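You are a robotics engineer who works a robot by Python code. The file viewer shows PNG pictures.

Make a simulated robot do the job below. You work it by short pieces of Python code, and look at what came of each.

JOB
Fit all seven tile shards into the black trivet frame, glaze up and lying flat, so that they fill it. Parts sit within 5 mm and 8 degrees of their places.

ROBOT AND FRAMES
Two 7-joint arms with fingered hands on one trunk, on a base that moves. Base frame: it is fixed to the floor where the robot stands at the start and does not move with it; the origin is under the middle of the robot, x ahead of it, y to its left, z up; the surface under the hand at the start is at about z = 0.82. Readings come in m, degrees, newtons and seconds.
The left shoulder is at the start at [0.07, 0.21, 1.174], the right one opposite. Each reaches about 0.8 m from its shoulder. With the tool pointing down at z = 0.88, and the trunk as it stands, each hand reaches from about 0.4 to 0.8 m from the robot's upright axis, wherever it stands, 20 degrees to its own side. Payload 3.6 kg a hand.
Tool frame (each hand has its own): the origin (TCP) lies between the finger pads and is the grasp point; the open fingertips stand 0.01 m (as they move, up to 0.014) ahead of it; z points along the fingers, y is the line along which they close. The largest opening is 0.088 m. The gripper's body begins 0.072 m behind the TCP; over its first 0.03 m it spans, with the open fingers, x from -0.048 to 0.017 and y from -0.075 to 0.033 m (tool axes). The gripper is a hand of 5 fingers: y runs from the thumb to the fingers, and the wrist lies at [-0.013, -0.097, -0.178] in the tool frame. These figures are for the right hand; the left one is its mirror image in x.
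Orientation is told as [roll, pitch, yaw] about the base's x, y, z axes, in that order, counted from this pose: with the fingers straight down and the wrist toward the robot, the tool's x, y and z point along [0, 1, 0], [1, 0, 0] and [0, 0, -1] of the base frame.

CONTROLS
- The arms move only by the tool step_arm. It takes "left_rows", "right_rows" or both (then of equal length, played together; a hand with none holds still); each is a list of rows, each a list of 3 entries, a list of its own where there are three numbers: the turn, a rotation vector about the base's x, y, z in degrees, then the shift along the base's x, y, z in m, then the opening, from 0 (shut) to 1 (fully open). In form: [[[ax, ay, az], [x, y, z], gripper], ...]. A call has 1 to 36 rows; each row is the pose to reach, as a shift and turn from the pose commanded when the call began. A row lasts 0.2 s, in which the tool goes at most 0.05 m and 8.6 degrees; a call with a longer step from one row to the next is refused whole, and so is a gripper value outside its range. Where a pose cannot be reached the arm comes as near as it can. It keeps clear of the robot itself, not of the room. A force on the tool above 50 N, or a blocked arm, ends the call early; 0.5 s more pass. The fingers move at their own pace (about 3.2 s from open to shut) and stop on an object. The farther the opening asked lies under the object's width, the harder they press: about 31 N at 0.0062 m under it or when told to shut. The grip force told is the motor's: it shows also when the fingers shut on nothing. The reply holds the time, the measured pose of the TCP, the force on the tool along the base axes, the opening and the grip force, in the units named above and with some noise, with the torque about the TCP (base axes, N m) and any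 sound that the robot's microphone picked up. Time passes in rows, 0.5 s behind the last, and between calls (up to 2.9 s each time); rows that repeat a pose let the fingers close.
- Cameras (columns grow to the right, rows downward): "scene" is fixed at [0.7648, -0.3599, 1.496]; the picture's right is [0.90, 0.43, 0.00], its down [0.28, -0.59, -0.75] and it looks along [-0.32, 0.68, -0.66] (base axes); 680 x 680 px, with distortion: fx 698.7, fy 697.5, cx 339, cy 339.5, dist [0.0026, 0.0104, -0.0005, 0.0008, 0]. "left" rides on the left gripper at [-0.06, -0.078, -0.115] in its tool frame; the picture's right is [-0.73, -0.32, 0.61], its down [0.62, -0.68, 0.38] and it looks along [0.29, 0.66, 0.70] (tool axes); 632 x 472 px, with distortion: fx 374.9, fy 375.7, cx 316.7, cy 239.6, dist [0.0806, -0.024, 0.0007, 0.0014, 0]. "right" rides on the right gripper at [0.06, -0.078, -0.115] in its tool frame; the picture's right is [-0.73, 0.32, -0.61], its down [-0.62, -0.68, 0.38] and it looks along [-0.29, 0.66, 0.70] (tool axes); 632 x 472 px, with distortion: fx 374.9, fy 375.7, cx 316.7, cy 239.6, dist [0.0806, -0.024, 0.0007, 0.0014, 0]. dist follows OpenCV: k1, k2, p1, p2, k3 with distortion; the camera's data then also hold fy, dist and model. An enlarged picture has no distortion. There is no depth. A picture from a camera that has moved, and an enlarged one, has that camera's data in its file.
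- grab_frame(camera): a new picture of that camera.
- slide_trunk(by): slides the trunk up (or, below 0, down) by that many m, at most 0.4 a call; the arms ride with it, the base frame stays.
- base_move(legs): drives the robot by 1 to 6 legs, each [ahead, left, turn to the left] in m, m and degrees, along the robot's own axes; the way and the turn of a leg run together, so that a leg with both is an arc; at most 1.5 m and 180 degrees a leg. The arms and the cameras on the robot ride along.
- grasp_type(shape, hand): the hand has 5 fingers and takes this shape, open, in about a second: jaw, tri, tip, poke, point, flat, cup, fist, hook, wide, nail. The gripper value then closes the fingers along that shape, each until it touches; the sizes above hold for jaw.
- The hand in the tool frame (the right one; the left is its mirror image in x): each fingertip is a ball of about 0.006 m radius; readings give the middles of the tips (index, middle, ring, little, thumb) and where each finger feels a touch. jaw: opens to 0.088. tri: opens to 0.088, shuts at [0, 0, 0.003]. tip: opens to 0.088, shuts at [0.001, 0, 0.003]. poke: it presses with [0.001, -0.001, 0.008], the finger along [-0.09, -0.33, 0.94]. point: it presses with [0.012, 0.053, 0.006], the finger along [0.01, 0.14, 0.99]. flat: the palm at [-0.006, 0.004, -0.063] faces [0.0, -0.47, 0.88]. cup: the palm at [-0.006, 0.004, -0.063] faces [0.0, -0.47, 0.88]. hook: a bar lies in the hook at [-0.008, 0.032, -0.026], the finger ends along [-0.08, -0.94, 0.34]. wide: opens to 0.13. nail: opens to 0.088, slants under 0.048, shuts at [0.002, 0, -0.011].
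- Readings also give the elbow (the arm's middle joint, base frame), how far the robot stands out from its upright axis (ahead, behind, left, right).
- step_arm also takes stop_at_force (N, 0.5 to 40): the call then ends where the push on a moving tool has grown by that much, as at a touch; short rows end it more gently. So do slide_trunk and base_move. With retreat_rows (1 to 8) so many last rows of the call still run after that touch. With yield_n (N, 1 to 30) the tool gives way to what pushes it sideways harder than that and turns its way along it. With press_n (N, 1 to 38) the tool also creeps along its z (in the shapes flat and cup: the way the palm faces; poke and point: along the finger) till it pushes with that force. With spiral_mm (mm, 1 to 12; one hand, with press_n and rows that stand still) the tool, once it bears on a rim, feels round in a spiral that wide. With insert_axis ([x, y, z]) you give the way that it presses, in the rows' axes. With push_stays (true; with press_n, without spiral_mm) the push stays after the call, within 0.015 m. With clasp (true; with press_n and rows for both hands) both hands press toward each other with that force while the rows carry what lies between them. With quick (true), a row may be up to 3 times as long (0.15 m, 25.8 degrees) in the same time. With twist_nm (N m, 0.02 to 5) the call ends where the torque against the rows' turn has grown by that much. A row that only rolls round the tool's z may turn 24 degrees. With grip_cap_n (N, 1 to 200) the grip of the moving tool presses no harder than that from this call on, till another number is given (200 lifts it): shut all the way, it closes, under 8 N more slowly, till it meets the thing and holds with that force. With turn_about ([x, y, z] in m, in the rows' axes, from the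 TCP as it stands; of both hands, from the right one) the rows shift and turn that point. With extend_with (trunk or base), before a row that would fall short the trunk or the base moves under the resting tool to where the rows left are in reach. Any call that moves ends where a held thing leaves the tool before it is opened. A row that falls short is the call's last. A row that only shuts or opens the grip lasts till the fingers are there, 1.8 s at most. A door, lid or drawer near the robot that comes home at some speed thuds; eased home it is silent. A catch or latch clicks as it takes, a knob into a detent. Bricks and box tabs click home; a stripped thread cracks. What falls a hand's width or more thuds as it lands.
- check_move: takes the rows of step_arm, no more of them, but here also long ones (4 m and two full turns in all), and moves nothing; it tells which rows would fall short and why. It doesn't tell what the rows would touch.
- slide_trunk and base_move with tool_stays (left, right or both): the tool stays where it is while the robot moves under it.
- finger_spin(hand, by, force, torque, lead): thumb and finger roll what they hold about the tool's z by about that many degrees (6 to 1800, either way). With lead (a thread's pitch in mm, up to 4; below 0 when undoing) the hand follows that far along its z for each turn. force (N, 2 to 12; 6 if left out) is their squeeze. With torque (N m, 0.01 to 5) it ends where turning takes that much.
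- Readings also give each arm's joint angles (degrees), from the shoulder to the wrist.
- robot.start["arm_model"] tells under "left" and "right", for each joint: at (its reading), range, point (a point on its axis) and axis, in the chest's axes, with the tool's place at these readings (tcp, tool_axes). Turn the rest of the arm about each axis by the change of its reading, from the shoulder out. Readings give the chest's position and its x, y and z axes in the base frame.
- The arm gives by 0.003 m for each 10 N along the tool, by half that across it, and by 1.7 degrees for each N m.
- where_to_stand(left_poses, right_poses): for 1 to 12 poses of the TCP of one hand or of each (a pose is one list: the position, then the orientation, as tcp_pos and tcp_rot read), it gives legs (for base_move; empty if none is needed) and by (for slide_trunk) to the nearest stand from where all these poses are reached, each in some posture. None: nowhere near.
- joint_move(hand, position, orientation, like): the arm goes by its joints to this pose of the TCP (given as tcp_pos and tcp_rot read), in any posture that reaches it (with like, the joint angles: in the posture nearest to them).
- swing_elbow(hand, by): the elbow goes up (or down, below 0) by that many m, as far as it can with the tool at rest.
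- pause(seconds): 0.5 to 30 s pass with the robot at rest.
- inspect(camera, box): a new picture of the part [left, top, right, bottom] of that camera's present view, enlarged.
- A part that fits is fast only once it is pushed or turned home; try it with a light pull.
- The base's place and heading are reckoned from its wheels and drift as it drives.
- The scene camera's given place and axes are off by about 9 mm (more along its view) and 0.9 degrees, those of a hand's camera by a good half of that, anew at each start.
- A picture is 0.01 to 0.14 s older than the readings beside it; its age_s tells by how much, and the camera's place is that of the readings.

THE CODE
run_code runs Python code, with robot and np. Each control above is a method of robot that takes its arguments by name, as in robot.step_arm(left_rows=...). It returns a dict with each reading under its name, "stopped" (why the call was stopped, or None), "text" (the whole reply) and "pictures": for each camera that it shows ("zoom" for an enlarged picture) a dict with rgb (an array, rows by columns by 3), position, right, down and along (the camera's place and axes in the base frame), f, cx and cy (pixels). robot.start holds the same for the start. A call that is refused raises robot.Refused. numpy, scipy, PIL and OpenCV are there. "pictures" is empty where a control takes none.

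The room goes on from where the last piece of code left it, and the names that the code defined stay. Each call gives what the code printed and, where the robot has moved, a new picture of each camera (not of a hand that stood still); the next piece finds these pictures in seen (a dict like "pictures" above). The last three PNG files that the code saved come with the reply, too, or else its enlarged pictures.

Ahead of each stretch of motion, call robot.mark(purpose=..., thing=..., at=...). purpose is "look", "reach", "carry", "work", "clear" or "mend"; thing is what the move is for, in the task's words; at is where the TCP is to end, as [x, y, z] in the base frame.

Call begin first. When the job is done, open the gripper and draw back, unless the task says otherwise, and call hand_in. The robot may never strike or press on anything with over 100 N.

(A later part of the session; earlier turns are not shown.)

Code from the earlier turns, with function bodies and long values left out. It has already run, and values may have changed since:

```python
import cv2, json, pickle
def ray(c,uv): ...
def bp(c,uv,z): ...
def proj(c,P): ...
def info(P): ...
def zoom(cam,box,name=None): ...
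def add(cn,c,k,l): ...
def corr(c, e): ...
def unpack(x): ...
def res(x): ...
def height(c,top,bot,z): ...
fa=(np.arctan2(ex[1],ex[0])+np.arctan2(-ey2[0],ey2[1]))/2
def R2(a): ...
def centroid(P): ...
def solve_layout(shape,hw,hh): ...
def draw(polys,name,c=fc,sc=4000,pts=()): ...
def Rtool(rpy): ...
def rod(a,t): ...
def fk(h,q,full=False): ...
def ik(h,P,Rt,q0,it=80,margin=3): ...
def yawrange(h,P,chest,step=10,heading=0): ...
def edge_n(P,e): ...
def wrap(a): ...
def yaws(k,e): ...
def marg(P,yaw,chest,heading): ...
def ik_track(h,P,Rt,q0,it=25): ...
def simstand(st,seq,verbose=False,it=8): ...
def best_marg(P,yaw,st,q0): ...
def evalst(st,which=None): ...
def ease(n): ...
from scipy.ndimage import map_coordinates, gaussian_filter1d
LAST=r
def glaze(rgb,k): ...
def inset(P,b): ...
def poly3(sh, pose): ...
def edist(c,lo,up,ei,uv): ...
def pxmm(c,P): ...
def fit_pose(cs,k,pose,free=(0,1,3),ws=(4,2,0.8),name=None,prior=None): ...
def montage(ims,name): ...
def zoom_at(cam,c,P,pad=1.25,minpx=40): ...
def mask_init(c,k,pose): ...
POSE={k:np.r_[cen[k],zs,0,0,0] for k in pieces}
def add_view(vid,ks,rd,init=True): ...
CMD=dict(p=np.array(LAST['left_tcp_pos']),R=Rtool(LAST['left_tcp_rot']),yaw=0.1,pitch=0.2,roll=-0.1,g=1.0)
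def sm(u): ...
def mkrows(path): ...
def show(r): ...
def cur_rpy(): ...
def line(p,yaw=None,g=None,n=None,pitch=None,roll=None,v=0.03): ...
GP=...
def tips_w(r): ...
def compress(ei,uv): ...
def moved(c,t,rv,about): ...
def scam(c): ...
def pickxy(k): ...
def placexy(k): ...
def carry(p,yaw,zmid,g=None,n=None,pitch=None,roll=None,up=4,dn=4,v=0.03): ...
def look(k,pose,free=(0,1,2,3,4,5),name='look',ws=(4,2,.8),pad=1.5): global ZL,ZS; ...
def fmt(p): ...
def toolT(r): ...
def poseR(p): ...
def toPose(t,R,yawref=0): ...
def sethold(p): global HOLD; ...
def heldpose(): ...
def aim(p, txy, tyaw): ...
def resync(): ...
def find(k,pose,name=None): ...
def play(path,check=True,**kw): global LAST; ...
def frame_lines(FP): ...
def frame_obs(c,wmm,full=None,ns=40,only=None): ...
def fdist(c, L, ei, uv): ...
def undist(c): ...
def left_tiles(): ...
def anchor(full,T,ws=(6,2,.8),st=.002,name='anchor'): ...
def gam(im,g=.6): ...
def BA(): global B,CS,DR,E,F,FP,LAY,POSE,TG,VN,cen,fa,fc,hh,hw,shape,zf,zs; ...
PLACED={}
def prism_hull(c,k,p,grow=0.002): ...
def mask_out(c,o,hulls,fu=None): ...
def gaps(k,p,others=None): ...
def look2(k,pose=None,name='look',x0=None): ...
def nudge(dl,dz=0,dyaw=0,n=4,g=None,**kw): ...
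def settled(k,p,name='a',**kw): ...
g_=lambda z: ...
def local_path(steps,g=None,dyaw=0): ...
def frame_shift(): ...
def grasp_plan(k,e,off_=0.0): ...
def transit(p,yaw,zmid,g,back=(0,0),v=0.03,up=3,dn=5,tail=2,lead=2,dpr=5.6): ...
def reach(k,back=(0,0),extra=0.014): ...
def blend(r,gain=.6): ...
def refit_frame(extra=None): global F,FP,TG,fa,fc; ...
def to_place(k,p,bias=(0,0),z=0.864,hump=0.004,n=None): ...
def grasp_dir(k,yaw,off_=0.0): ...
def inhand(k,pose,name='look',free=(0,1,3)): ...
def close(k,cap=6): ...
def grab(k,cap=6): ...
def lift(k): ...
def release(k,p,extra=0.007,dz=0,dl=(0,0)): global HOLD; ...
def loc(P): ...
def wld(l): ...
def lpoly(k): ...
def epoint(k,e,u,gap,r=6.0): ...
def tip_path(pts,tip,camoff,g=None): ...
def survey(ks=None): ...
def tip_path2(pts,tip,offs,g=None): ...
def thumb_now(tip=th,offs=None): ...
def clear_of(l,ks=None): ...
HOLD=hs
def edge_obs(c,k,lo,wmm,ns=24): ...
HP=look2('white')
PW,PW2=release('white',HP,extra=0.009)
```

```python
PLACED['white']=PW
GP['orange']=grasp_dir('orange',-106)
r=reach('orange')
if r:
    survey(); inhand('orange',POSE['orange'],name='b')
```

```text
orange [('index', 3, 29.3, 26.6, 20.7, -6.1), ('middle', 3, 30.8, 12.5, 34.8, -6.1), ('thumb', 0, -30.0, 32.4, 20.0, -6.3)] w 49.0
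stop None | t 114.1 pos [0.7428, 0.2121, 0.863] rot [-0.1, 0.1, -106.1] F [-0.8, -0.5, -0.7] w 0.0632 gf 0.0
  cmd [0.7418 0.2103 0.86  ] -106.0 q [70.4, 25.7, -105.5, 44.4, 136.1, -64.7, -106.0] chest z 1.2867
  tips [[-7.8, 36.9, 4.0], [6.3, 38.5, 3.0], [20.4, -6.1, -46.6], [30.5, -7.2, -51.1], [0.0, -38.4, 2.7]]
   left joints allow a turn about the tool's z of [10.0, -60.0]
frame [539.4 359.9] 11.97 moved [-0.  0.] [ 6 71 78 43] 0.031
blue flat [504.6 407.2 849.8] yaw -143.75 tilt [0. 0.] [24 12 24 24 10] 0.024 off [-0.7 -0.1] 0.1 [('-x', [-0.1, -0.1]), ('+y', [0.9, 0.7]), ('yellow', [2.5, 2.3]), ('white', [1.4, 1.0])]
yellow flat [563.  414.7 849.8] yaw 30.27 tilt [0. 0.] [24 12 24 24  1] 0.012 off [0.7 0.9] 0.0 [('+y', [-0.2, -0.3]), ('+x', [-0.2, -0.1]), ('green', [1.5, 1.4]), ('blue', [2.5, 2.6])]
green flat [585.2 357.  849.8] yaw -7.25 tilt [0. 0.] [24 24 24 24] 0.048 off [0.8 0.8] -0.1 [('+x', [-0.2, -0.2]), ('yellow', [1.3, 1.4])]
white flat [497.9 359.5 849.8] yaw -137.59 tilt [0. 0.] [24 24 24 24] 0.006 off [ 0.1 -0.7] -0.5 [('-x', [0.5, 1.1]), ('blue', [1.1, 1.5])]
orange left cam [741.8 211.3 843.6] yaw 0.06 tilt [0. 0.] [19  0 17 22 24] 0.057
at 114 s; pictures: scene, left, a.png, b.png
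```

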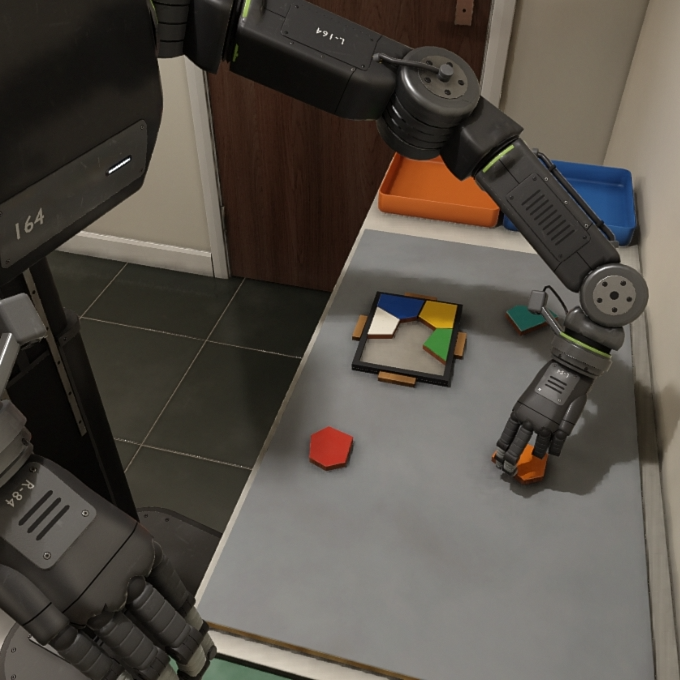

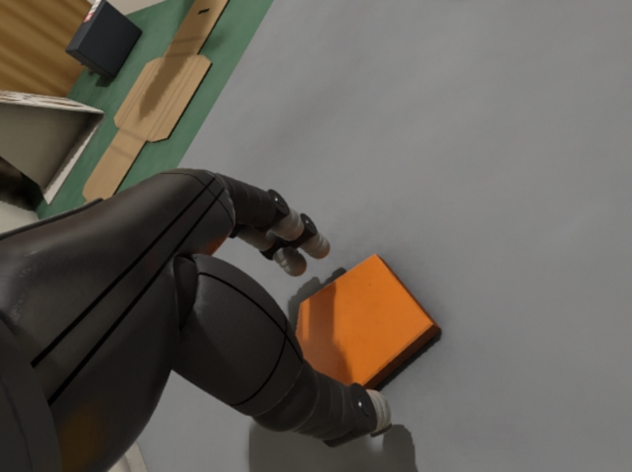

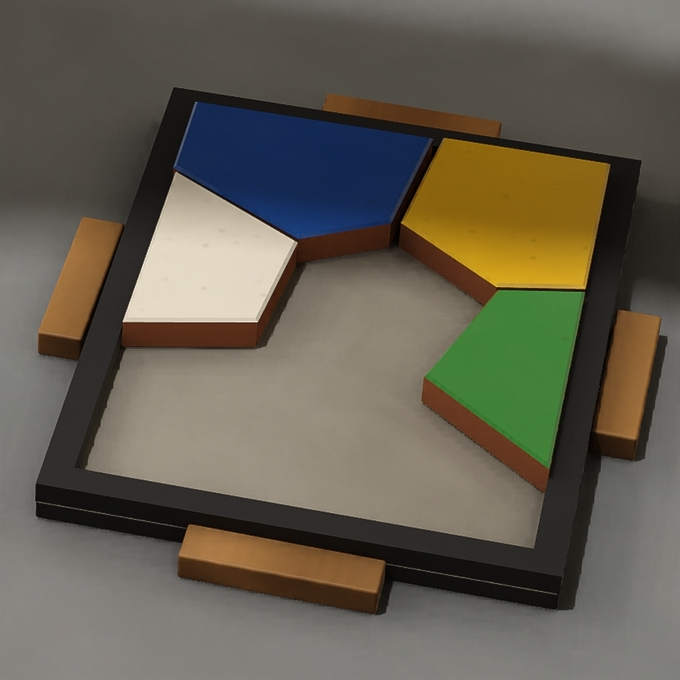

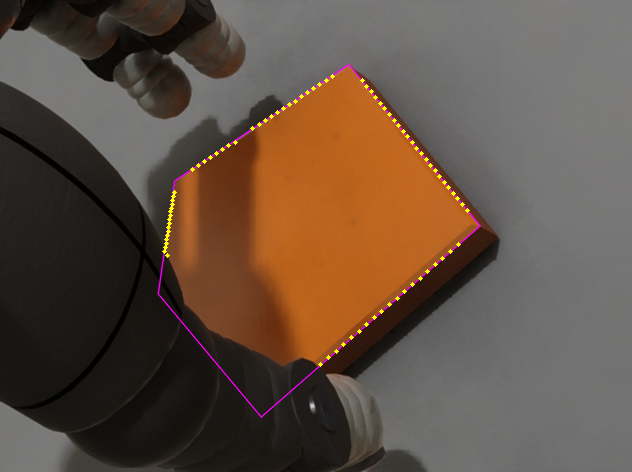

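```python
pl,yl=placexy('orange'); t=robot.check_move(left_rows=mkrows(line(np.r_[pl,0.864],yaw=yl)))['text']; print(t)
if 'every row' in t:
    HP=grab('orange')
    if HP is not None and LAST['left_grip_force']>4: HP=lift('orange')
    if HP is not None and LAST['left_grip_force']>4: HP=to_place('orange',HP,bias=(3.5,-1.0),z=0.863,hump=0.008,n=23)
```

```text
every row is in reach
left fingertips at the last pose, as now bent (base frame): [[0.554, 0.304, 0.861], [0.554, 0.319, 0.862], [0.509, 0.329, 0.912], [0.507, 0.339, 0.917], [0.479, 0.305, 0.862]]
orange left cam [741.8 211.3 843.6] yaw 0.06 tilt [0. 0.] [19  0 17 24 24] 0.058
move [ -1.   -0.8 -17.4]
stop None | t 115.4 pos [0.742, 0.2107, 0.8445] rot [0.0, 0.0, -106.1] F [0.5, -0.1, 1.8] w 0.0629 gf 0.0
  cmd [0.7408 0.2095 0.8426] -106.0 q [67.8, 23.4, -104.3, 39.6, 136.0, -65.2, -108.5] chest z 1.2867
  tips [[-7.8, 36.9, 4.0], [7.1, 37.9, 3.0], [20.4, -6.1, -46.6], [30.5, -7.2, -51.1], [0.0, -38.4, 2.7]]
   left_touch [None, [0.01, 0.0379, 0.0097], None, None, None]
   left joints allow a turn about the tool's z of [10.0, -60.0]
stop None | t 117.5 pos [0.7419, 0.2102, 0.8447] rot [-0.1, 0.1, -106.1] F [0.6, -0.7, 0.7] w 0.0448 gf 5.6
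  cmd [0.7408 0.2095 0.8447] -106.0 q [67.9, 23.5, -104.4, 40.0, 135.8, -65.1, -108.2] chest z 1.2866
  tips [[-7.4, 28.2, 4.7], [6.6, 29.0, 3.6], [21.0, -5.3, -53.9], [31.3, -5.4, -58.6], [0.8, -28.2, 2.9]]
   left_mean force [0.15, -0.05, 2.27]
   left_touch [[-0.0078, 0.0256, 0.0048], [0.0079, 0.0259, 0.0042], None, None, [0.0, -0.0237, 0.0033]]
   right_mean force [-0.06, -0.01, 0.31]
   left joints allow a turn about the tool's z of [10.0, -60.0]
orange left cam [743.3 208.8 842.8] yaw 0.74 tilt [0. 0.] [13  0  0 17 24] 0.016
in hand [1.7 1.  1.9] [-0.1 -0.1] -16.8
stop None | t 119.2 pos [0.7401, 0.2103, 0.8664] rot [-0.1, 0.1, -106.1] F [0.7, -0.9, -0.9] w 0.0448 gf 5.8
  cmd [0.7408 0.2095 0.8652] -106.0 q [70.6, 26.7, -104.3, 46.7, 134.3, -64.4, -104.3] chest z 1.2867
  tips [[-7.4, 28.2, 4.7], [6.8, 30.2, 2.9], [21.0, -3.5, -55.4], [30.5, -3.2, -59.5], [0.8, -28.2, 2.9]]
   left_touch [[-0.0065, 0.0232, 0.0046], [0.0074, 0.0267, 0.0026], None, None, [0.0002, -0.0241, 0.0033]]
   left joints allow a turn about the tool's z of [20.0, -60.0]
orange left cam [743.5 209.1 864.5] yaw 0.77 tilt [0. 0.] [13  0  0 18 24] 0.05
in hand [3.6 0.2 1.9] [-0.1 -0.1] -16.9
stop None | t 125.0 pos [0.522, 0.3037, 0.865] rot [0.3, 0.1, 5.0] F [-0.4, 0.1, -0.7] w 0.0444 gf 5.7
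  cmd [0.5205 0.3044 0.863 ] 4.9 q [-1.1, 69.8, -50.9, 131.8, -1.5, -60.7, 81.9] chest z 1.286
  tips [[-8.3, 27.7, 4.1], [8.1, 28.8, 2.8], [21.0, -3.5, -55.4], [30.5, -3.2, -59.5], [-0.3, -28.5, 1.5]]
   left_touch [[-0.0073, 0.0239, 0.0036], [0.0084, 0.0257, 0.003], None, None, [0.0009, -0.0245, 0.0031]]
   left joints allow a turn about the tool's z of [40.0, -20.0]
orange [521.4 306.1 863.9] yaw 111.47 tilt [-0.   0.7] cam off [0.3 1.7 0.5] [ 0.01 -0.03  0.01] [(91, 0.02), (58, 0.02), (61, 0.03), (28, 0.07)]
  target [516.8 308.2] 111.7 gaps [('-y', [-2.4, -2.2]), ('-x', [4.5, 4.7]), ('white', [4.5, 4.3])]
in hand [ 0.8 -0.8  1.5] [0.3 0.6] -16.5
at 125 s; pictures: scene, left, a.png, look.png
```

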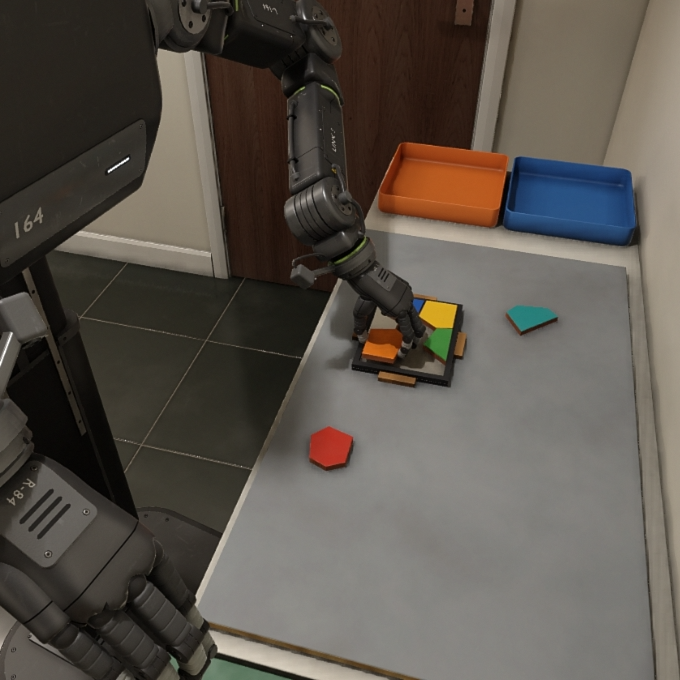

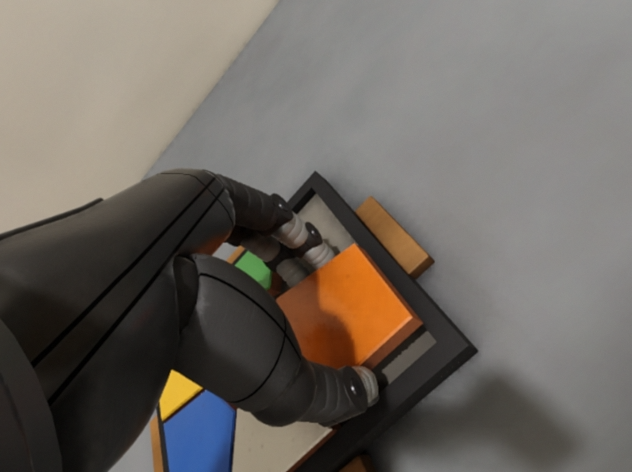

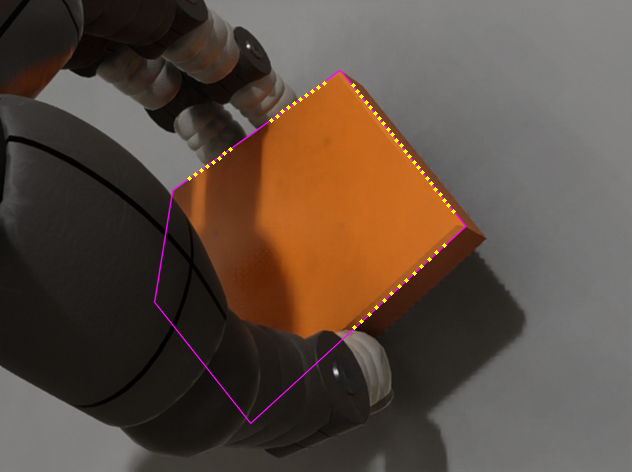

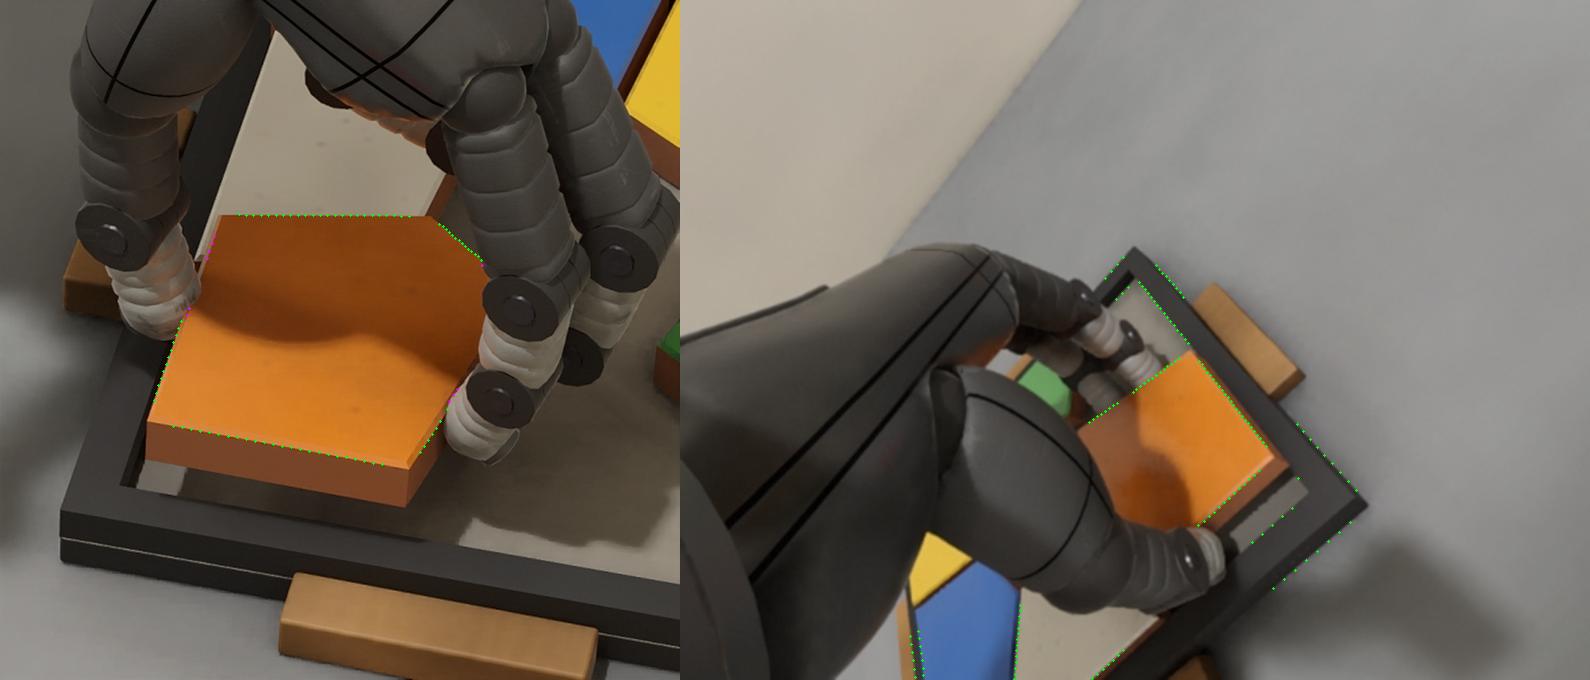

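```python
r=nudge([0,3.5],dz=-6.8,dyaw=0.1,n=5)
HP=look2('orange')
```

```text
stop None | t 126.6 pos [0.5205, 0.3086, 0.8573] rot [0.4, 0.1, 4.8] F [-0.3, -0.1, -0.2] w 0.0444 gf 5.6
  cmd [0.5198 0.3078 0.8562] 5.0 q [-1.9, 70.0, -51.0, 130.5, -2.3, -59.1, 82.5] chest z 1.2859
  tips [[-8.3, 27.7, 4.1], [8.1, 28.8, 2.8], [21.0, -3.5, -55.4], [30.5, -3.2, -59.5], [-0.3, -28.5, 1.5]]
   left_touch [[-0.0068, 0.0246, 0.0044], [0.0078, 0.0253, 0.0027], None, None, [0.0014, -0.0243, 0.0027]]
   left joints allow a turn about the tool's z of [40.0, -20.0]
orange [520.1 311.1 856.6] yaw 111.45 tilt [0.2 0.8] cam off [ 0.8  2.  -0.4] [ 0.01 -0.06  0.02] [(92, 0.02), (58, 0.02), (83, 0.02), (43, 0.34)]
  target [516.8 308.2] 111.7 gaps [('-y', [2.7, 2.9]), ('-x', [4.2, 4.4]), ('white', [-0.5, -0.7])]
in hand [ 0.6 -1.1  0.3] [0.2 0.7] -16.6
at 127 s; pictures: scene, left, look.png
```

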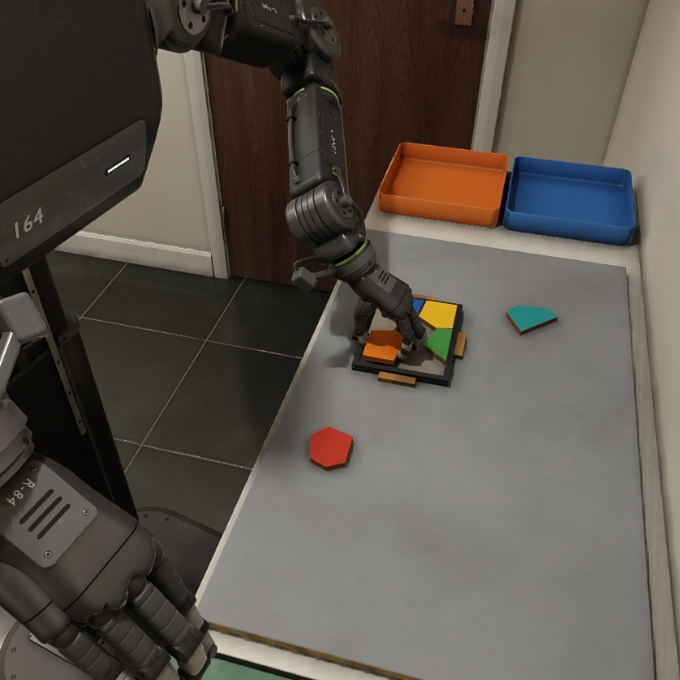

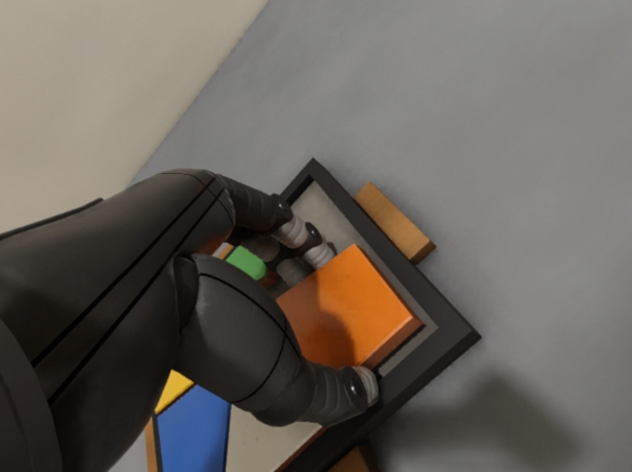

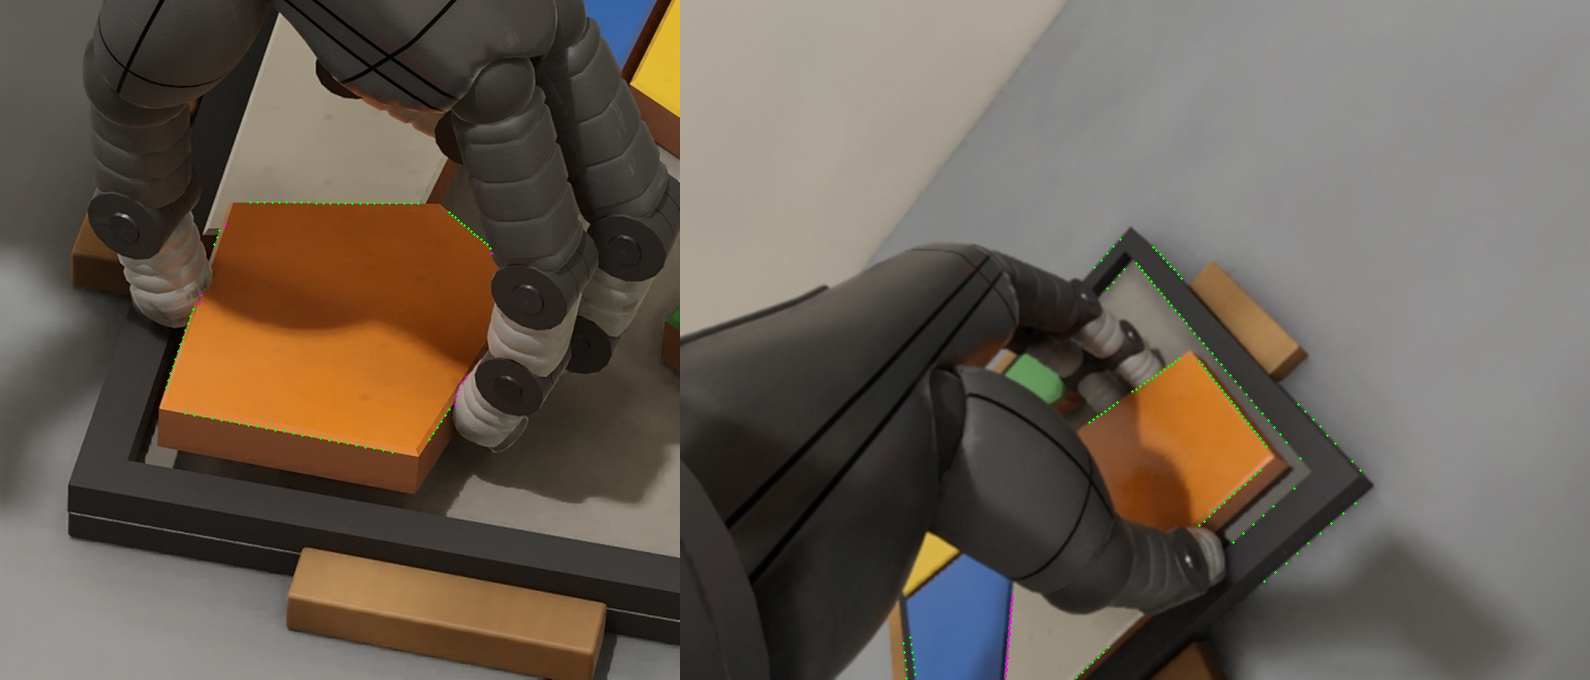

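```python
PLACED['white'][:2]+=R2(fa)@[-0.0002,0.0006]
PO,PO2=release('orange',HP,extra=0.009,dz=-0.3,dl=(-1.0,-0.7))
```

```text
stop None | t 128.5 pos [0.5192, 0.3073, 0.8578] rot [0.4, 0.1, 4.8] F [0.1, 0.7, -0.7] w 0.0592 gf 0.0
  cmd [0.519  0.3069 0.8559] 5.0 q [-2.0, 69.9, -51.1, 130.5, -2.6, -59.2, 82.6] chest z 1.286
  tips [[-8.1, 35.3, 4.4], [7.7, 34.8, 3.0], [21.1, -6.1, -46.9], [31.7, -6.8, -53.2], [1.2, -35.3, 2.8]]
   left_mean force [0.17, -0.01, -0.22]
   right_mean force [0.03, -0.04, -0.16]
   left joints allow a turn about the tool's z of [40.0, -20.0]
orange flat [519.2 311.1 849.8] yaw 111.51 tilt [0. 0.] [21 24 20 13 24] 0.024 off [2.9 2.3] -0.2 [('-y', [2.9, 3.0]), ('-x', [3.5, 3.6]), ('white', [-0.2, -0.4])]
orange [519.2 311.  849.9] yaw 111.54 tilt [-0.   0.1] cam off [1.7 1.5 0.7] [ 0.01  0.03 -0.06] [(100, 0.02), (65, 0.02), (66, 0.01), (44, 0.26)]
  target [516.8 308.2] 111.7 gaps [('-y', [2.8, 2.9]), ('-x', [3.5, 3.6]), ('white', [-0.1, -0.3])]
in hand [ 2.2 -1.5  8.6] [0.4 0. ] -16.7
at 129 s; pictures: scene, left, look.png
```

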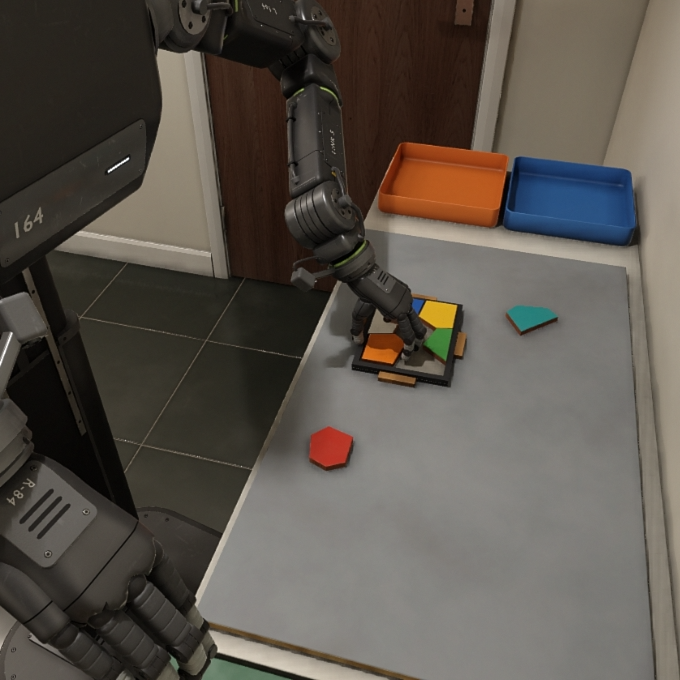

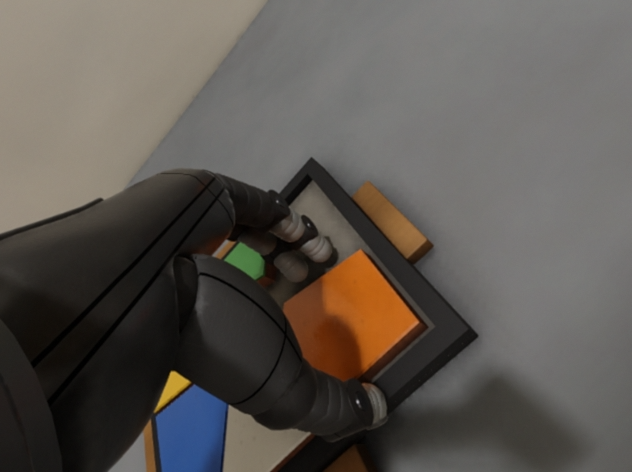

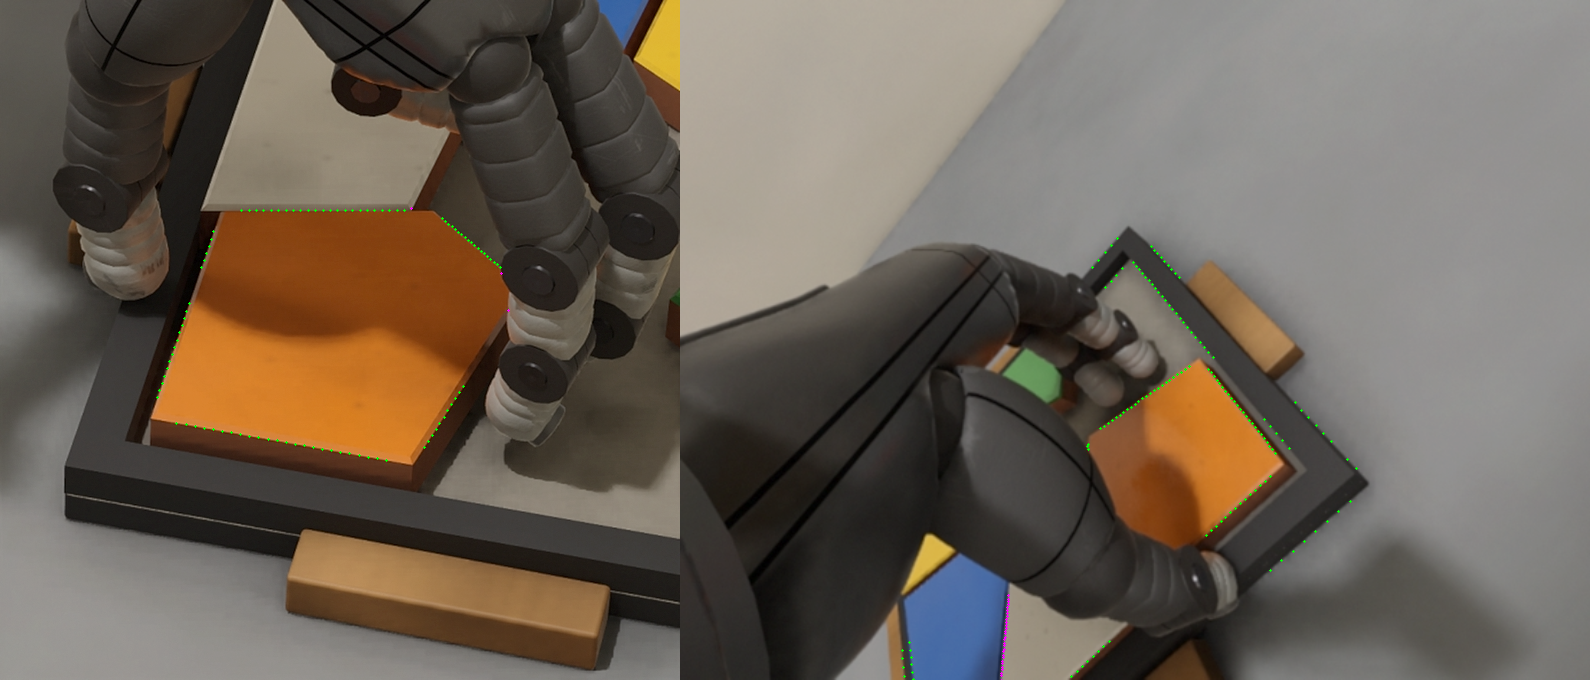

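```python
PLACED['orange']=PO
fi=np.array([0,0.0348,0.0035]); offs_keep=np.array(LAST['left_tcp_pos'])+np.array([1.7,1.5,0.3])*1e-3-CMD['p']
l0,z0=thumb_now(fi); p_,q_,d_,n_=edge_n(lpoly('orange'),3); gap=(l0-p_)@n_-5.3; print(l0,z0,gap,n_)
a=cur_rpy(); b=a+[0,5,0]; lc=l0-n_*gap; dv=np.array([-3.7,-3.0])
pts=[(l0-n_*gap*.25,0.853,(a+b)/2),(l0-n_*gap*.6,0.850,b),(lc,0.8497,b)]+[(lc+dv*u,0.8497,b) for u in(.3,.6,.85,1.05,1.2,1.3,1.3)]
path=tip_path2(pts,fi,offs_keep)
robot.mark(purpose='work',thing='orange tile shard',at=path[-1][0].round(4).tolist())
r=play(path,stop_at_force=3.5)
PLACED['orange'][:2]+=R2(fa)@[-0.003,-0.002]; refit_frame(); PLACED['orange']=settled('orange',PLACED['orange'],name='b')
```

```text
[  5.8531 -50.3375] 0.8546 6.672822534763914 [ 0.9762 -0.2168]
stop None | t 130.8 pos [0.5088, 0.3022, 0.8563] rot [0.1, 4.7, 4.9] F [2.4, 0.3, -0.1] w 0.0604 gf 0.0
  cmd [0.5089 0.3022 0.854 ] 5.0 q [-0.6, 69.8, -51.4, 131.2, 3.9, -60.9, 79.5] chest z 1.2859
  tips [[-7.8, 36.1, 4.1], [7.2, 36.5, 2.4], [21.3, -5.9, -46.2], [29.5, -6.9, -51.5], [1.2, -35.3, 2.8]]
   left_touch [[-0.0074, 0.0297, 0.0036], [0.0067, 0.032, 0.0044], None, None, None]
   left joints allow a turn about the tool's z of [40.0, -20.0]
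frame [538.2 359.6] 11.81 moved [-1.24 -0.04] [ 0 46 55 30] 0.034
orange flat [515.3 310.  849.8] yaw 111.65 tilt [0. 0.] [22 24  9 10 24] 0.026 off [0.2 1.9] 0.1 [('-y', [2.6, 2.5]), ('-x', [1.0, 0.8]), ('white', [-0.9, -1.2])]
at 131 s; pictures: scene, left, b.png
```

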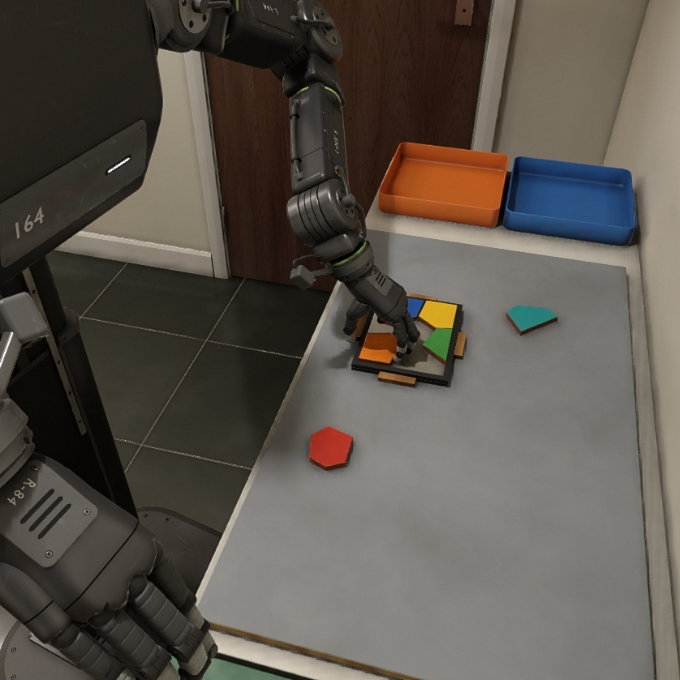

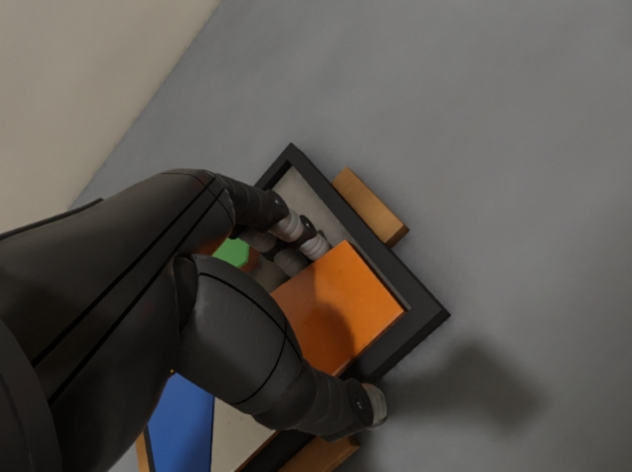

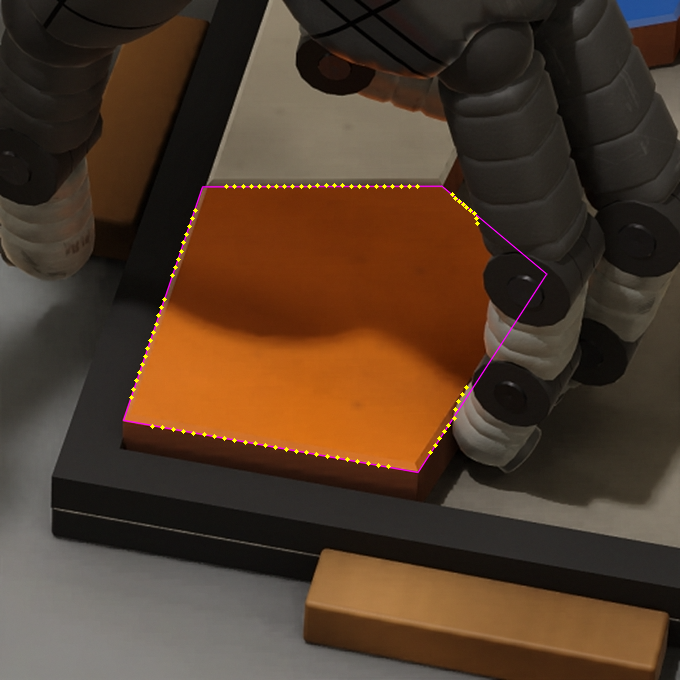

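```python
r=play(local_path([(-0.2,-1.2,0),(-0.4,-2.4,0),(-0.6,-3.4,0),(-0.7,-4.0,0),(-0.7,-4.0,0)]),check=False,stop_at_force=4)
PLACED['orange'][:2]+=R2(fa)@[-0.0004,-0.0012]; refit_frame(); PLACED['orange']=settled('orange',PLACED['orange'],name='b')
```

```text
stop None | t 132.0 pos [0.509, 0.2984, 0.856] rot [0.1, 4.7, 4.9] F [0.5, 1.1, -0.4] w 0.0581 gf 0.2
  cmd [0.509  0.2981 0.854 ] 5.0 q [-0.3, 68.7, -51.5, 131.4, 3.8, -62.0, 79.0] chest z 1.2859
  tips [[-7.5, 34.7, 2.6], [7.3, 35.4, 2.8], [21.3, -5.9, -46.2], [29.5, -6.9, -51.5], [1.2, -35.3, 2.8]]
   left_touch [None, [0.0075, 0.0296, 0.0034], None, None, None]
   left joints allow a turn about the tool's z of [40.0, -20.0]
frame [538.  359.3] 11.51 moved [-0.21 -0.2 ] [ 6 33 55 45] 0.025
orange flat [513.9 309.5 849.8] yaw 111.22 tilt [0. 0.] [21 24  4  4 24] 0.026 off [-0.8  1.8] -0.0 [('-y', [2.4, 2.5]), ('-x', [-0.1, -0.2]), ('white', [-1.2, -1.3])]
at 132 s; pictures: scene, left, b.png
```

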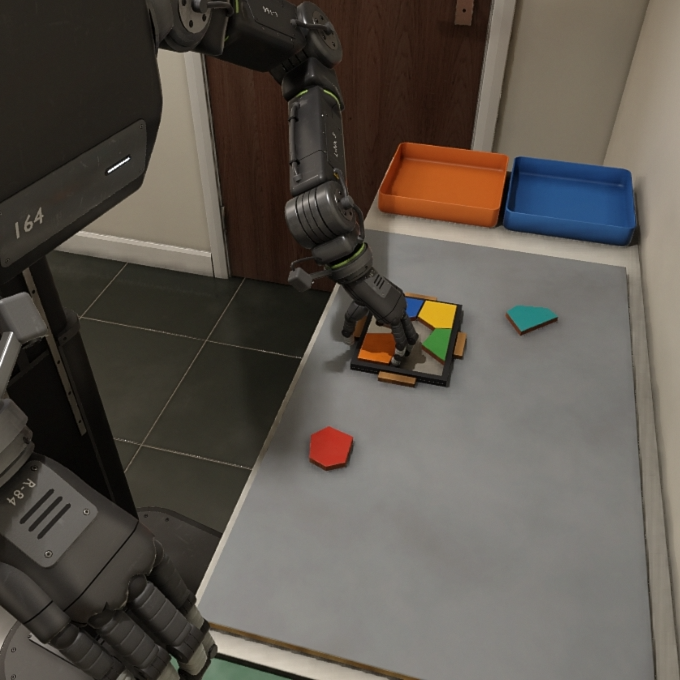

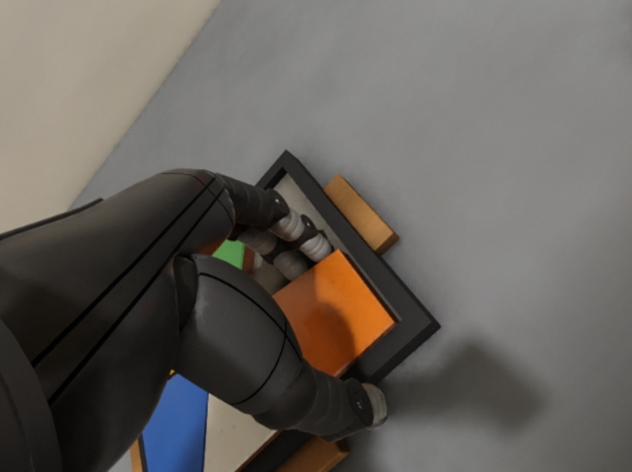

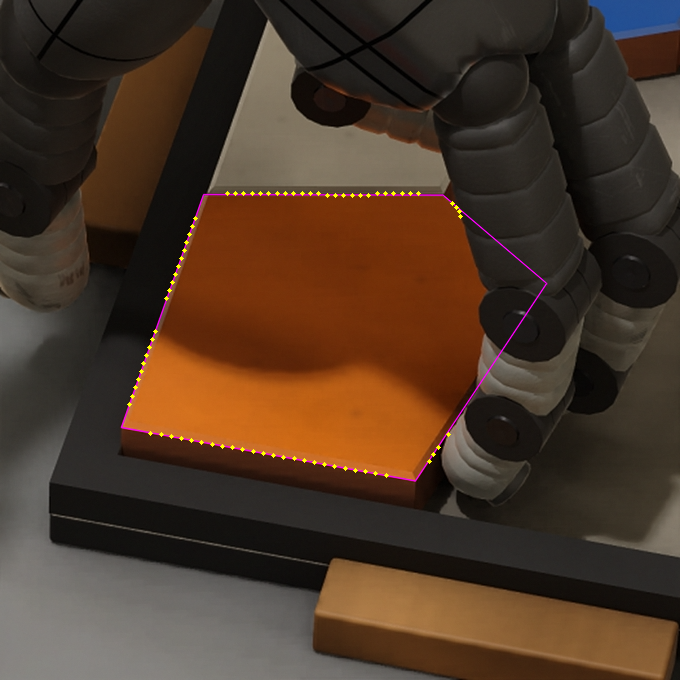

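```python
for y_,o_ in((-25,0),(-25,0.002),(-25,-0.002),(-23,0),(-23,-0.0015)): grasp_dir('teal',y_,o_)
```

```text
teal [('index', 2, 25.5, 38.2, 31.8, -10.0), ('middle', 2, 28.0, 23.9, 46.0, -10.0), ('thumb', 4, -34.5, 19.7, 4.1, -0.8)] w 50.2
teal [('index', 2, 25.8, 36.1, 33.9, -10.0), ('middle', 2, 28.3, 21.9, 48.1, -10.0), ('thumb', 4, -34.5, 21.7, 2.1, -0.8)] w 50.6
teal [('index', 2, 25.1, 40.2, 29.8, -10.0), ('middle', 2, 27.6, 26.0, 44.0, -10.0), ('thumb', 4, -34.5, 17.7, 6.1, -0.8)] w 49.8
teal [('index', 2, 25.4, 37.3, 32.7, -12.0), ('middle', 2, 28.4, 22.9, 47.0, -12.0), ('thumb', 4, -34.5, 18.5, 5.3, 1.2)] w 50.4
teal [('index', 2, 25.1, 38.8, 31.2, -12.0), ('middle', 2, 28.1, 24.5, 45.5, -12.0), ('thumb', 4, -34.5, 17.0, 6.8, 1.2)] w 50.1
at 132 s; pictures: none, as the robot has not moved
```

```python
GP['teal']=grasp_dir('teal',-23.5,-0.0018)
r=reach('teal',back=R2(fa)@[0.003,0])
if r:
    for j in('blue','yellow','green','white'): PLACED[j][:2]+=R2(fa)@[-0.0013,0.0]
    survey(); inhand('teal',POSE['teal'],name='b')
```

```text
teal [('index', 2, 25.1, 39.3, 30.7, -11.5), ('middle', 2, 27.9, 25.0, 44.9, -11.5), ('thumb', 4, -34.5, 17.0, 6.8, 0.7)] w 50.0
stop None | t 134.9 pos [0.6775, 0.4772, 0.8615] rot [-0.1, -0.1, -23.6] F [0.4, 0.1, -0.5] w 0.0649 gf 0.0
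  cmd [0.6785 0.4773 0.86  ] -23.5 q [26.5, 69.4, -53.3, 79.8, 95.2, -28.6, -31.6] chest z 1.2865
  tips [[-7.5, 37.6, 3.8], [6.4, 38.6, 3.7], [21.3, -5.9, -46.2], [29.5, -6.9, -51.5], [0.3, -38.7, 3.5]]
   left joints allow a turn about the tool's z of [60.0, 0.0]
frame [538.  359.3] 11.49 moved [0.01 0.  ] [ 6 47 78 73] 0.023
blue flat [503.8 406.7 849.8] yaw -144.19 tilt [0. 0.] [24 24 24 24 24] 0.026 off [-0.6 -0.4] 0.2 [('-x', [-0.0, -0.1]), ('+y', [1.1, 0.9]), ('yellow', [1.9, 2.1]), ('white', [0.9, 0.8])]
yellow flat [562.1 414.  849.8] yaw 29.79 tilt [0. 0.] [24 24 24 24 24] 0.013 off [0.7 0.9] 0.0 [('+y', [-0.3, -0.3]), ('+x', [-0.1, -0.1]), ('green', [0.7, 0.9]), ('blue', [2.3, 2.4])]
green flat [583.8 356.1 849.8] yaw -7.67 tilt [0. 0.] [24 24 24 24] 0.056 off [0.9 0.7] -0.0 [('+x', [-0.3, -0.3]), ('yellow', [1.5, 1.5])]
white flat [495.7 360.7 849.8] yaw -137.39 tilt [0. 0.] [24 24 24 24] 0.009 off [-0.4  0.8] 0.1 [('-x', [0.3, 0.2]), ('blue', [0.2, 0.1]), ('orange', [0.2, 0.1])]
orange flat [513.9 309.5 849.8] yaw 111.17 tilt [0. 0.] [24 24 24 24 24] 0.053 off [-0.8  1.8] -0.0 [('-y', [2.4, 2.5]), ('-x', [-0.1, -0.1]), ('white', [0.1, 0.2])]
teal left cam [683.2 476.6 843.6] yaw 0.12 tilt [0. 0.] [14  0 24 21 24] 0.032
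at 135 s; pictures: scene, left, a.png, b.png
```

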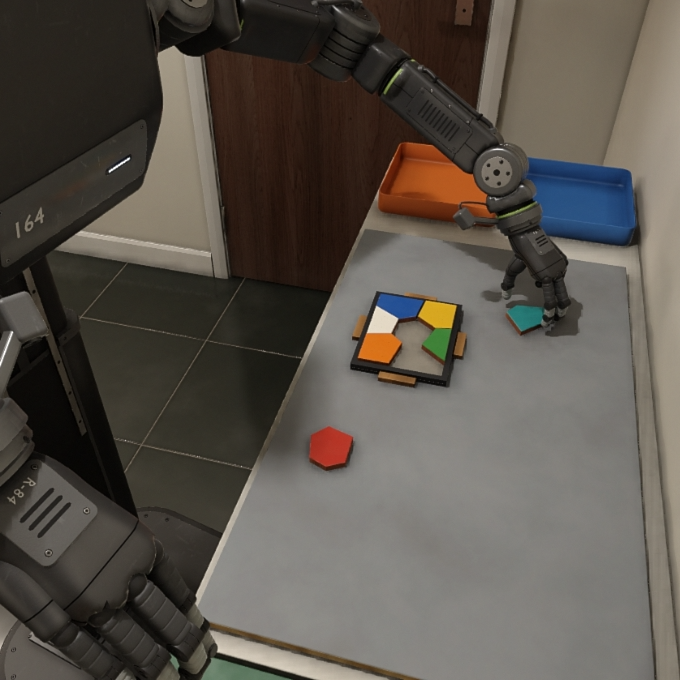

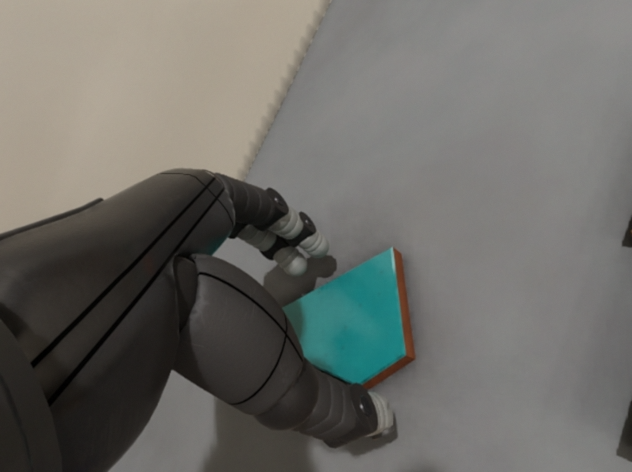

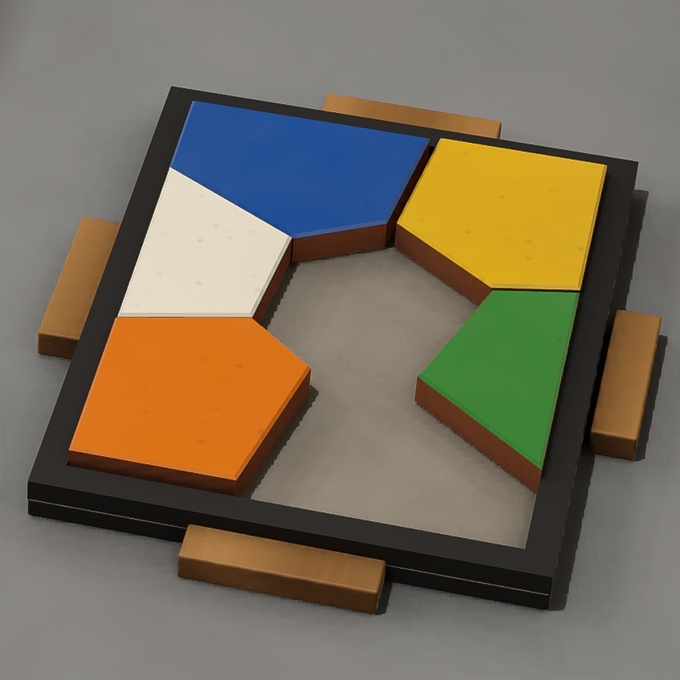

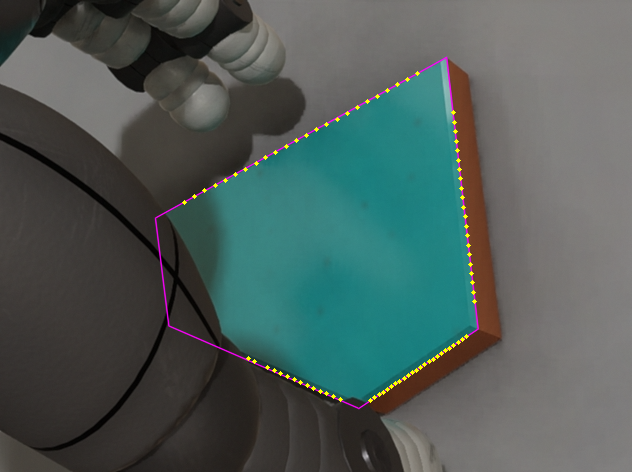

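```python
HP=grab('teal')
if HP is not None and LAST['left_grip_force']>4 and sum(t is not None for t in LAST['left_touch'])==3:
    HP=lift('teal')
    if HP is not None: hs=HOLD; look('teal',HP)
```

```text
teal left cam [683.2 476.6 843.6] yaw 0.11 tilt [0. 0.] [15  0 24 21 24] 0.034
move [  1.3  -0.6 -15.9]
stop None | t 136.3 pos [0.6809, 0.4785, 0.8468] rot [-0.1, -0.1, -23.6] F [0.0, 0.6, -0.5] w 0.0649 gf 0.0
  cmd [0.6799 0.4767 0.8441] -23.5 q [27.4, 67.2, -55.0, 76.2, 97.5, -27.6, -35.1] chest z 1.2878
  tips [[-7.5, 37.6, 3.8], [6.4, 38.6, 3.7], [21.3, -5.9, -46.2], [29.5, -6.9, -51.5], [0.3, -38.7, 3.5]]
   left joints allow a turn about the tool's z of [60.0, 0.0]
stop None | t 138.6 pos [0.6796, 0.4775, 0.8444] rot [0.0, -0.1, -23.6] F [0.7, 1.0, 3.0] w 0.0458 gf 5.6
  cmd [0.6799 0.4767 0.8444] -23.5 q [27.4, 66.9, -55.0, 76.0, 97.5, -27.6, -35.3] chest z 1.2878
  tips [[-7.3, 27.0, 3.2], [6.7, 28.8, 2.7], [20.7, -4.5, -54.1], [29.3, -5.5, -59.3], [0.0, -30.3, 2.9]]
   left_mean force [0.16, 0.33, 2.28]
   left_touch [[-0.007, 0.0222, 0.0027], [0.0083, 0.0243, 0.003], None, None, [0.0006, -0.0261, 0.0028]]
   right_mean force [-0.05, -0.07, 0.02]
   left joints allow a turn about the tool's z of [60.0, 0.0]
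teal left cam [681.  478.4 842.5] yaw 1.30 tilt [0. 0.] [ 0  0 22 21 16] 0.063
in hand [1.4 1.  1.9] [-0.   0.1] 65.1
stop None | t 140.1 pos [0.6797, 0.4793, 0.866] rot [0.0, -0.1, -23.6] F [0.0, -0.2, -0.9] w 0.0458 gf 6.0
  cmd [0.6799 0.4767 0.8649] -23.5 q [28.2, 69.9, -54.7, 79.8, 95.9, -28.8, -31.6] chest z 1.2878
  tips [[-7.3, 27.0, 3.2], [6.7, 28.8, 2.7], [21.0, -3.6, -54.5], [31.1, -5.1, -58.5], [0.0, -30.3, 2.9]]
   left_touch [[-0.0075, 0.0215, 0.0034], [0.0084, 0.0255, 0.0034], None, None, [-0.0003, -0.0268, 0.0025]]
   left joints allow a turn about the tool's z of [60.0, 0.0]
teal left cam [681.6 479.  864.1] yaw 1.46 tilt [0. 0.] [ 0  0 20 24 16] 0.024
in hand [0.5 1.9 1.9] [-0.   0.1] 64.9
teal both [681.6 479.1 864.3] yaw 1.30 tilt [-0.7  0.1] [75, 60] 0.054
   scene [681.7 479.1 864.3] yaw 1.14 tilt [-0.7  0.1] [22  0 10 24 20] 0.013
   left [681.5 478.8 864.3] yaw 1.18 tilt [-0.7  0.1] [ 0  0 21 24 16] 0.028
at 140 s; pictures: scene, left, a.png, look.png
```

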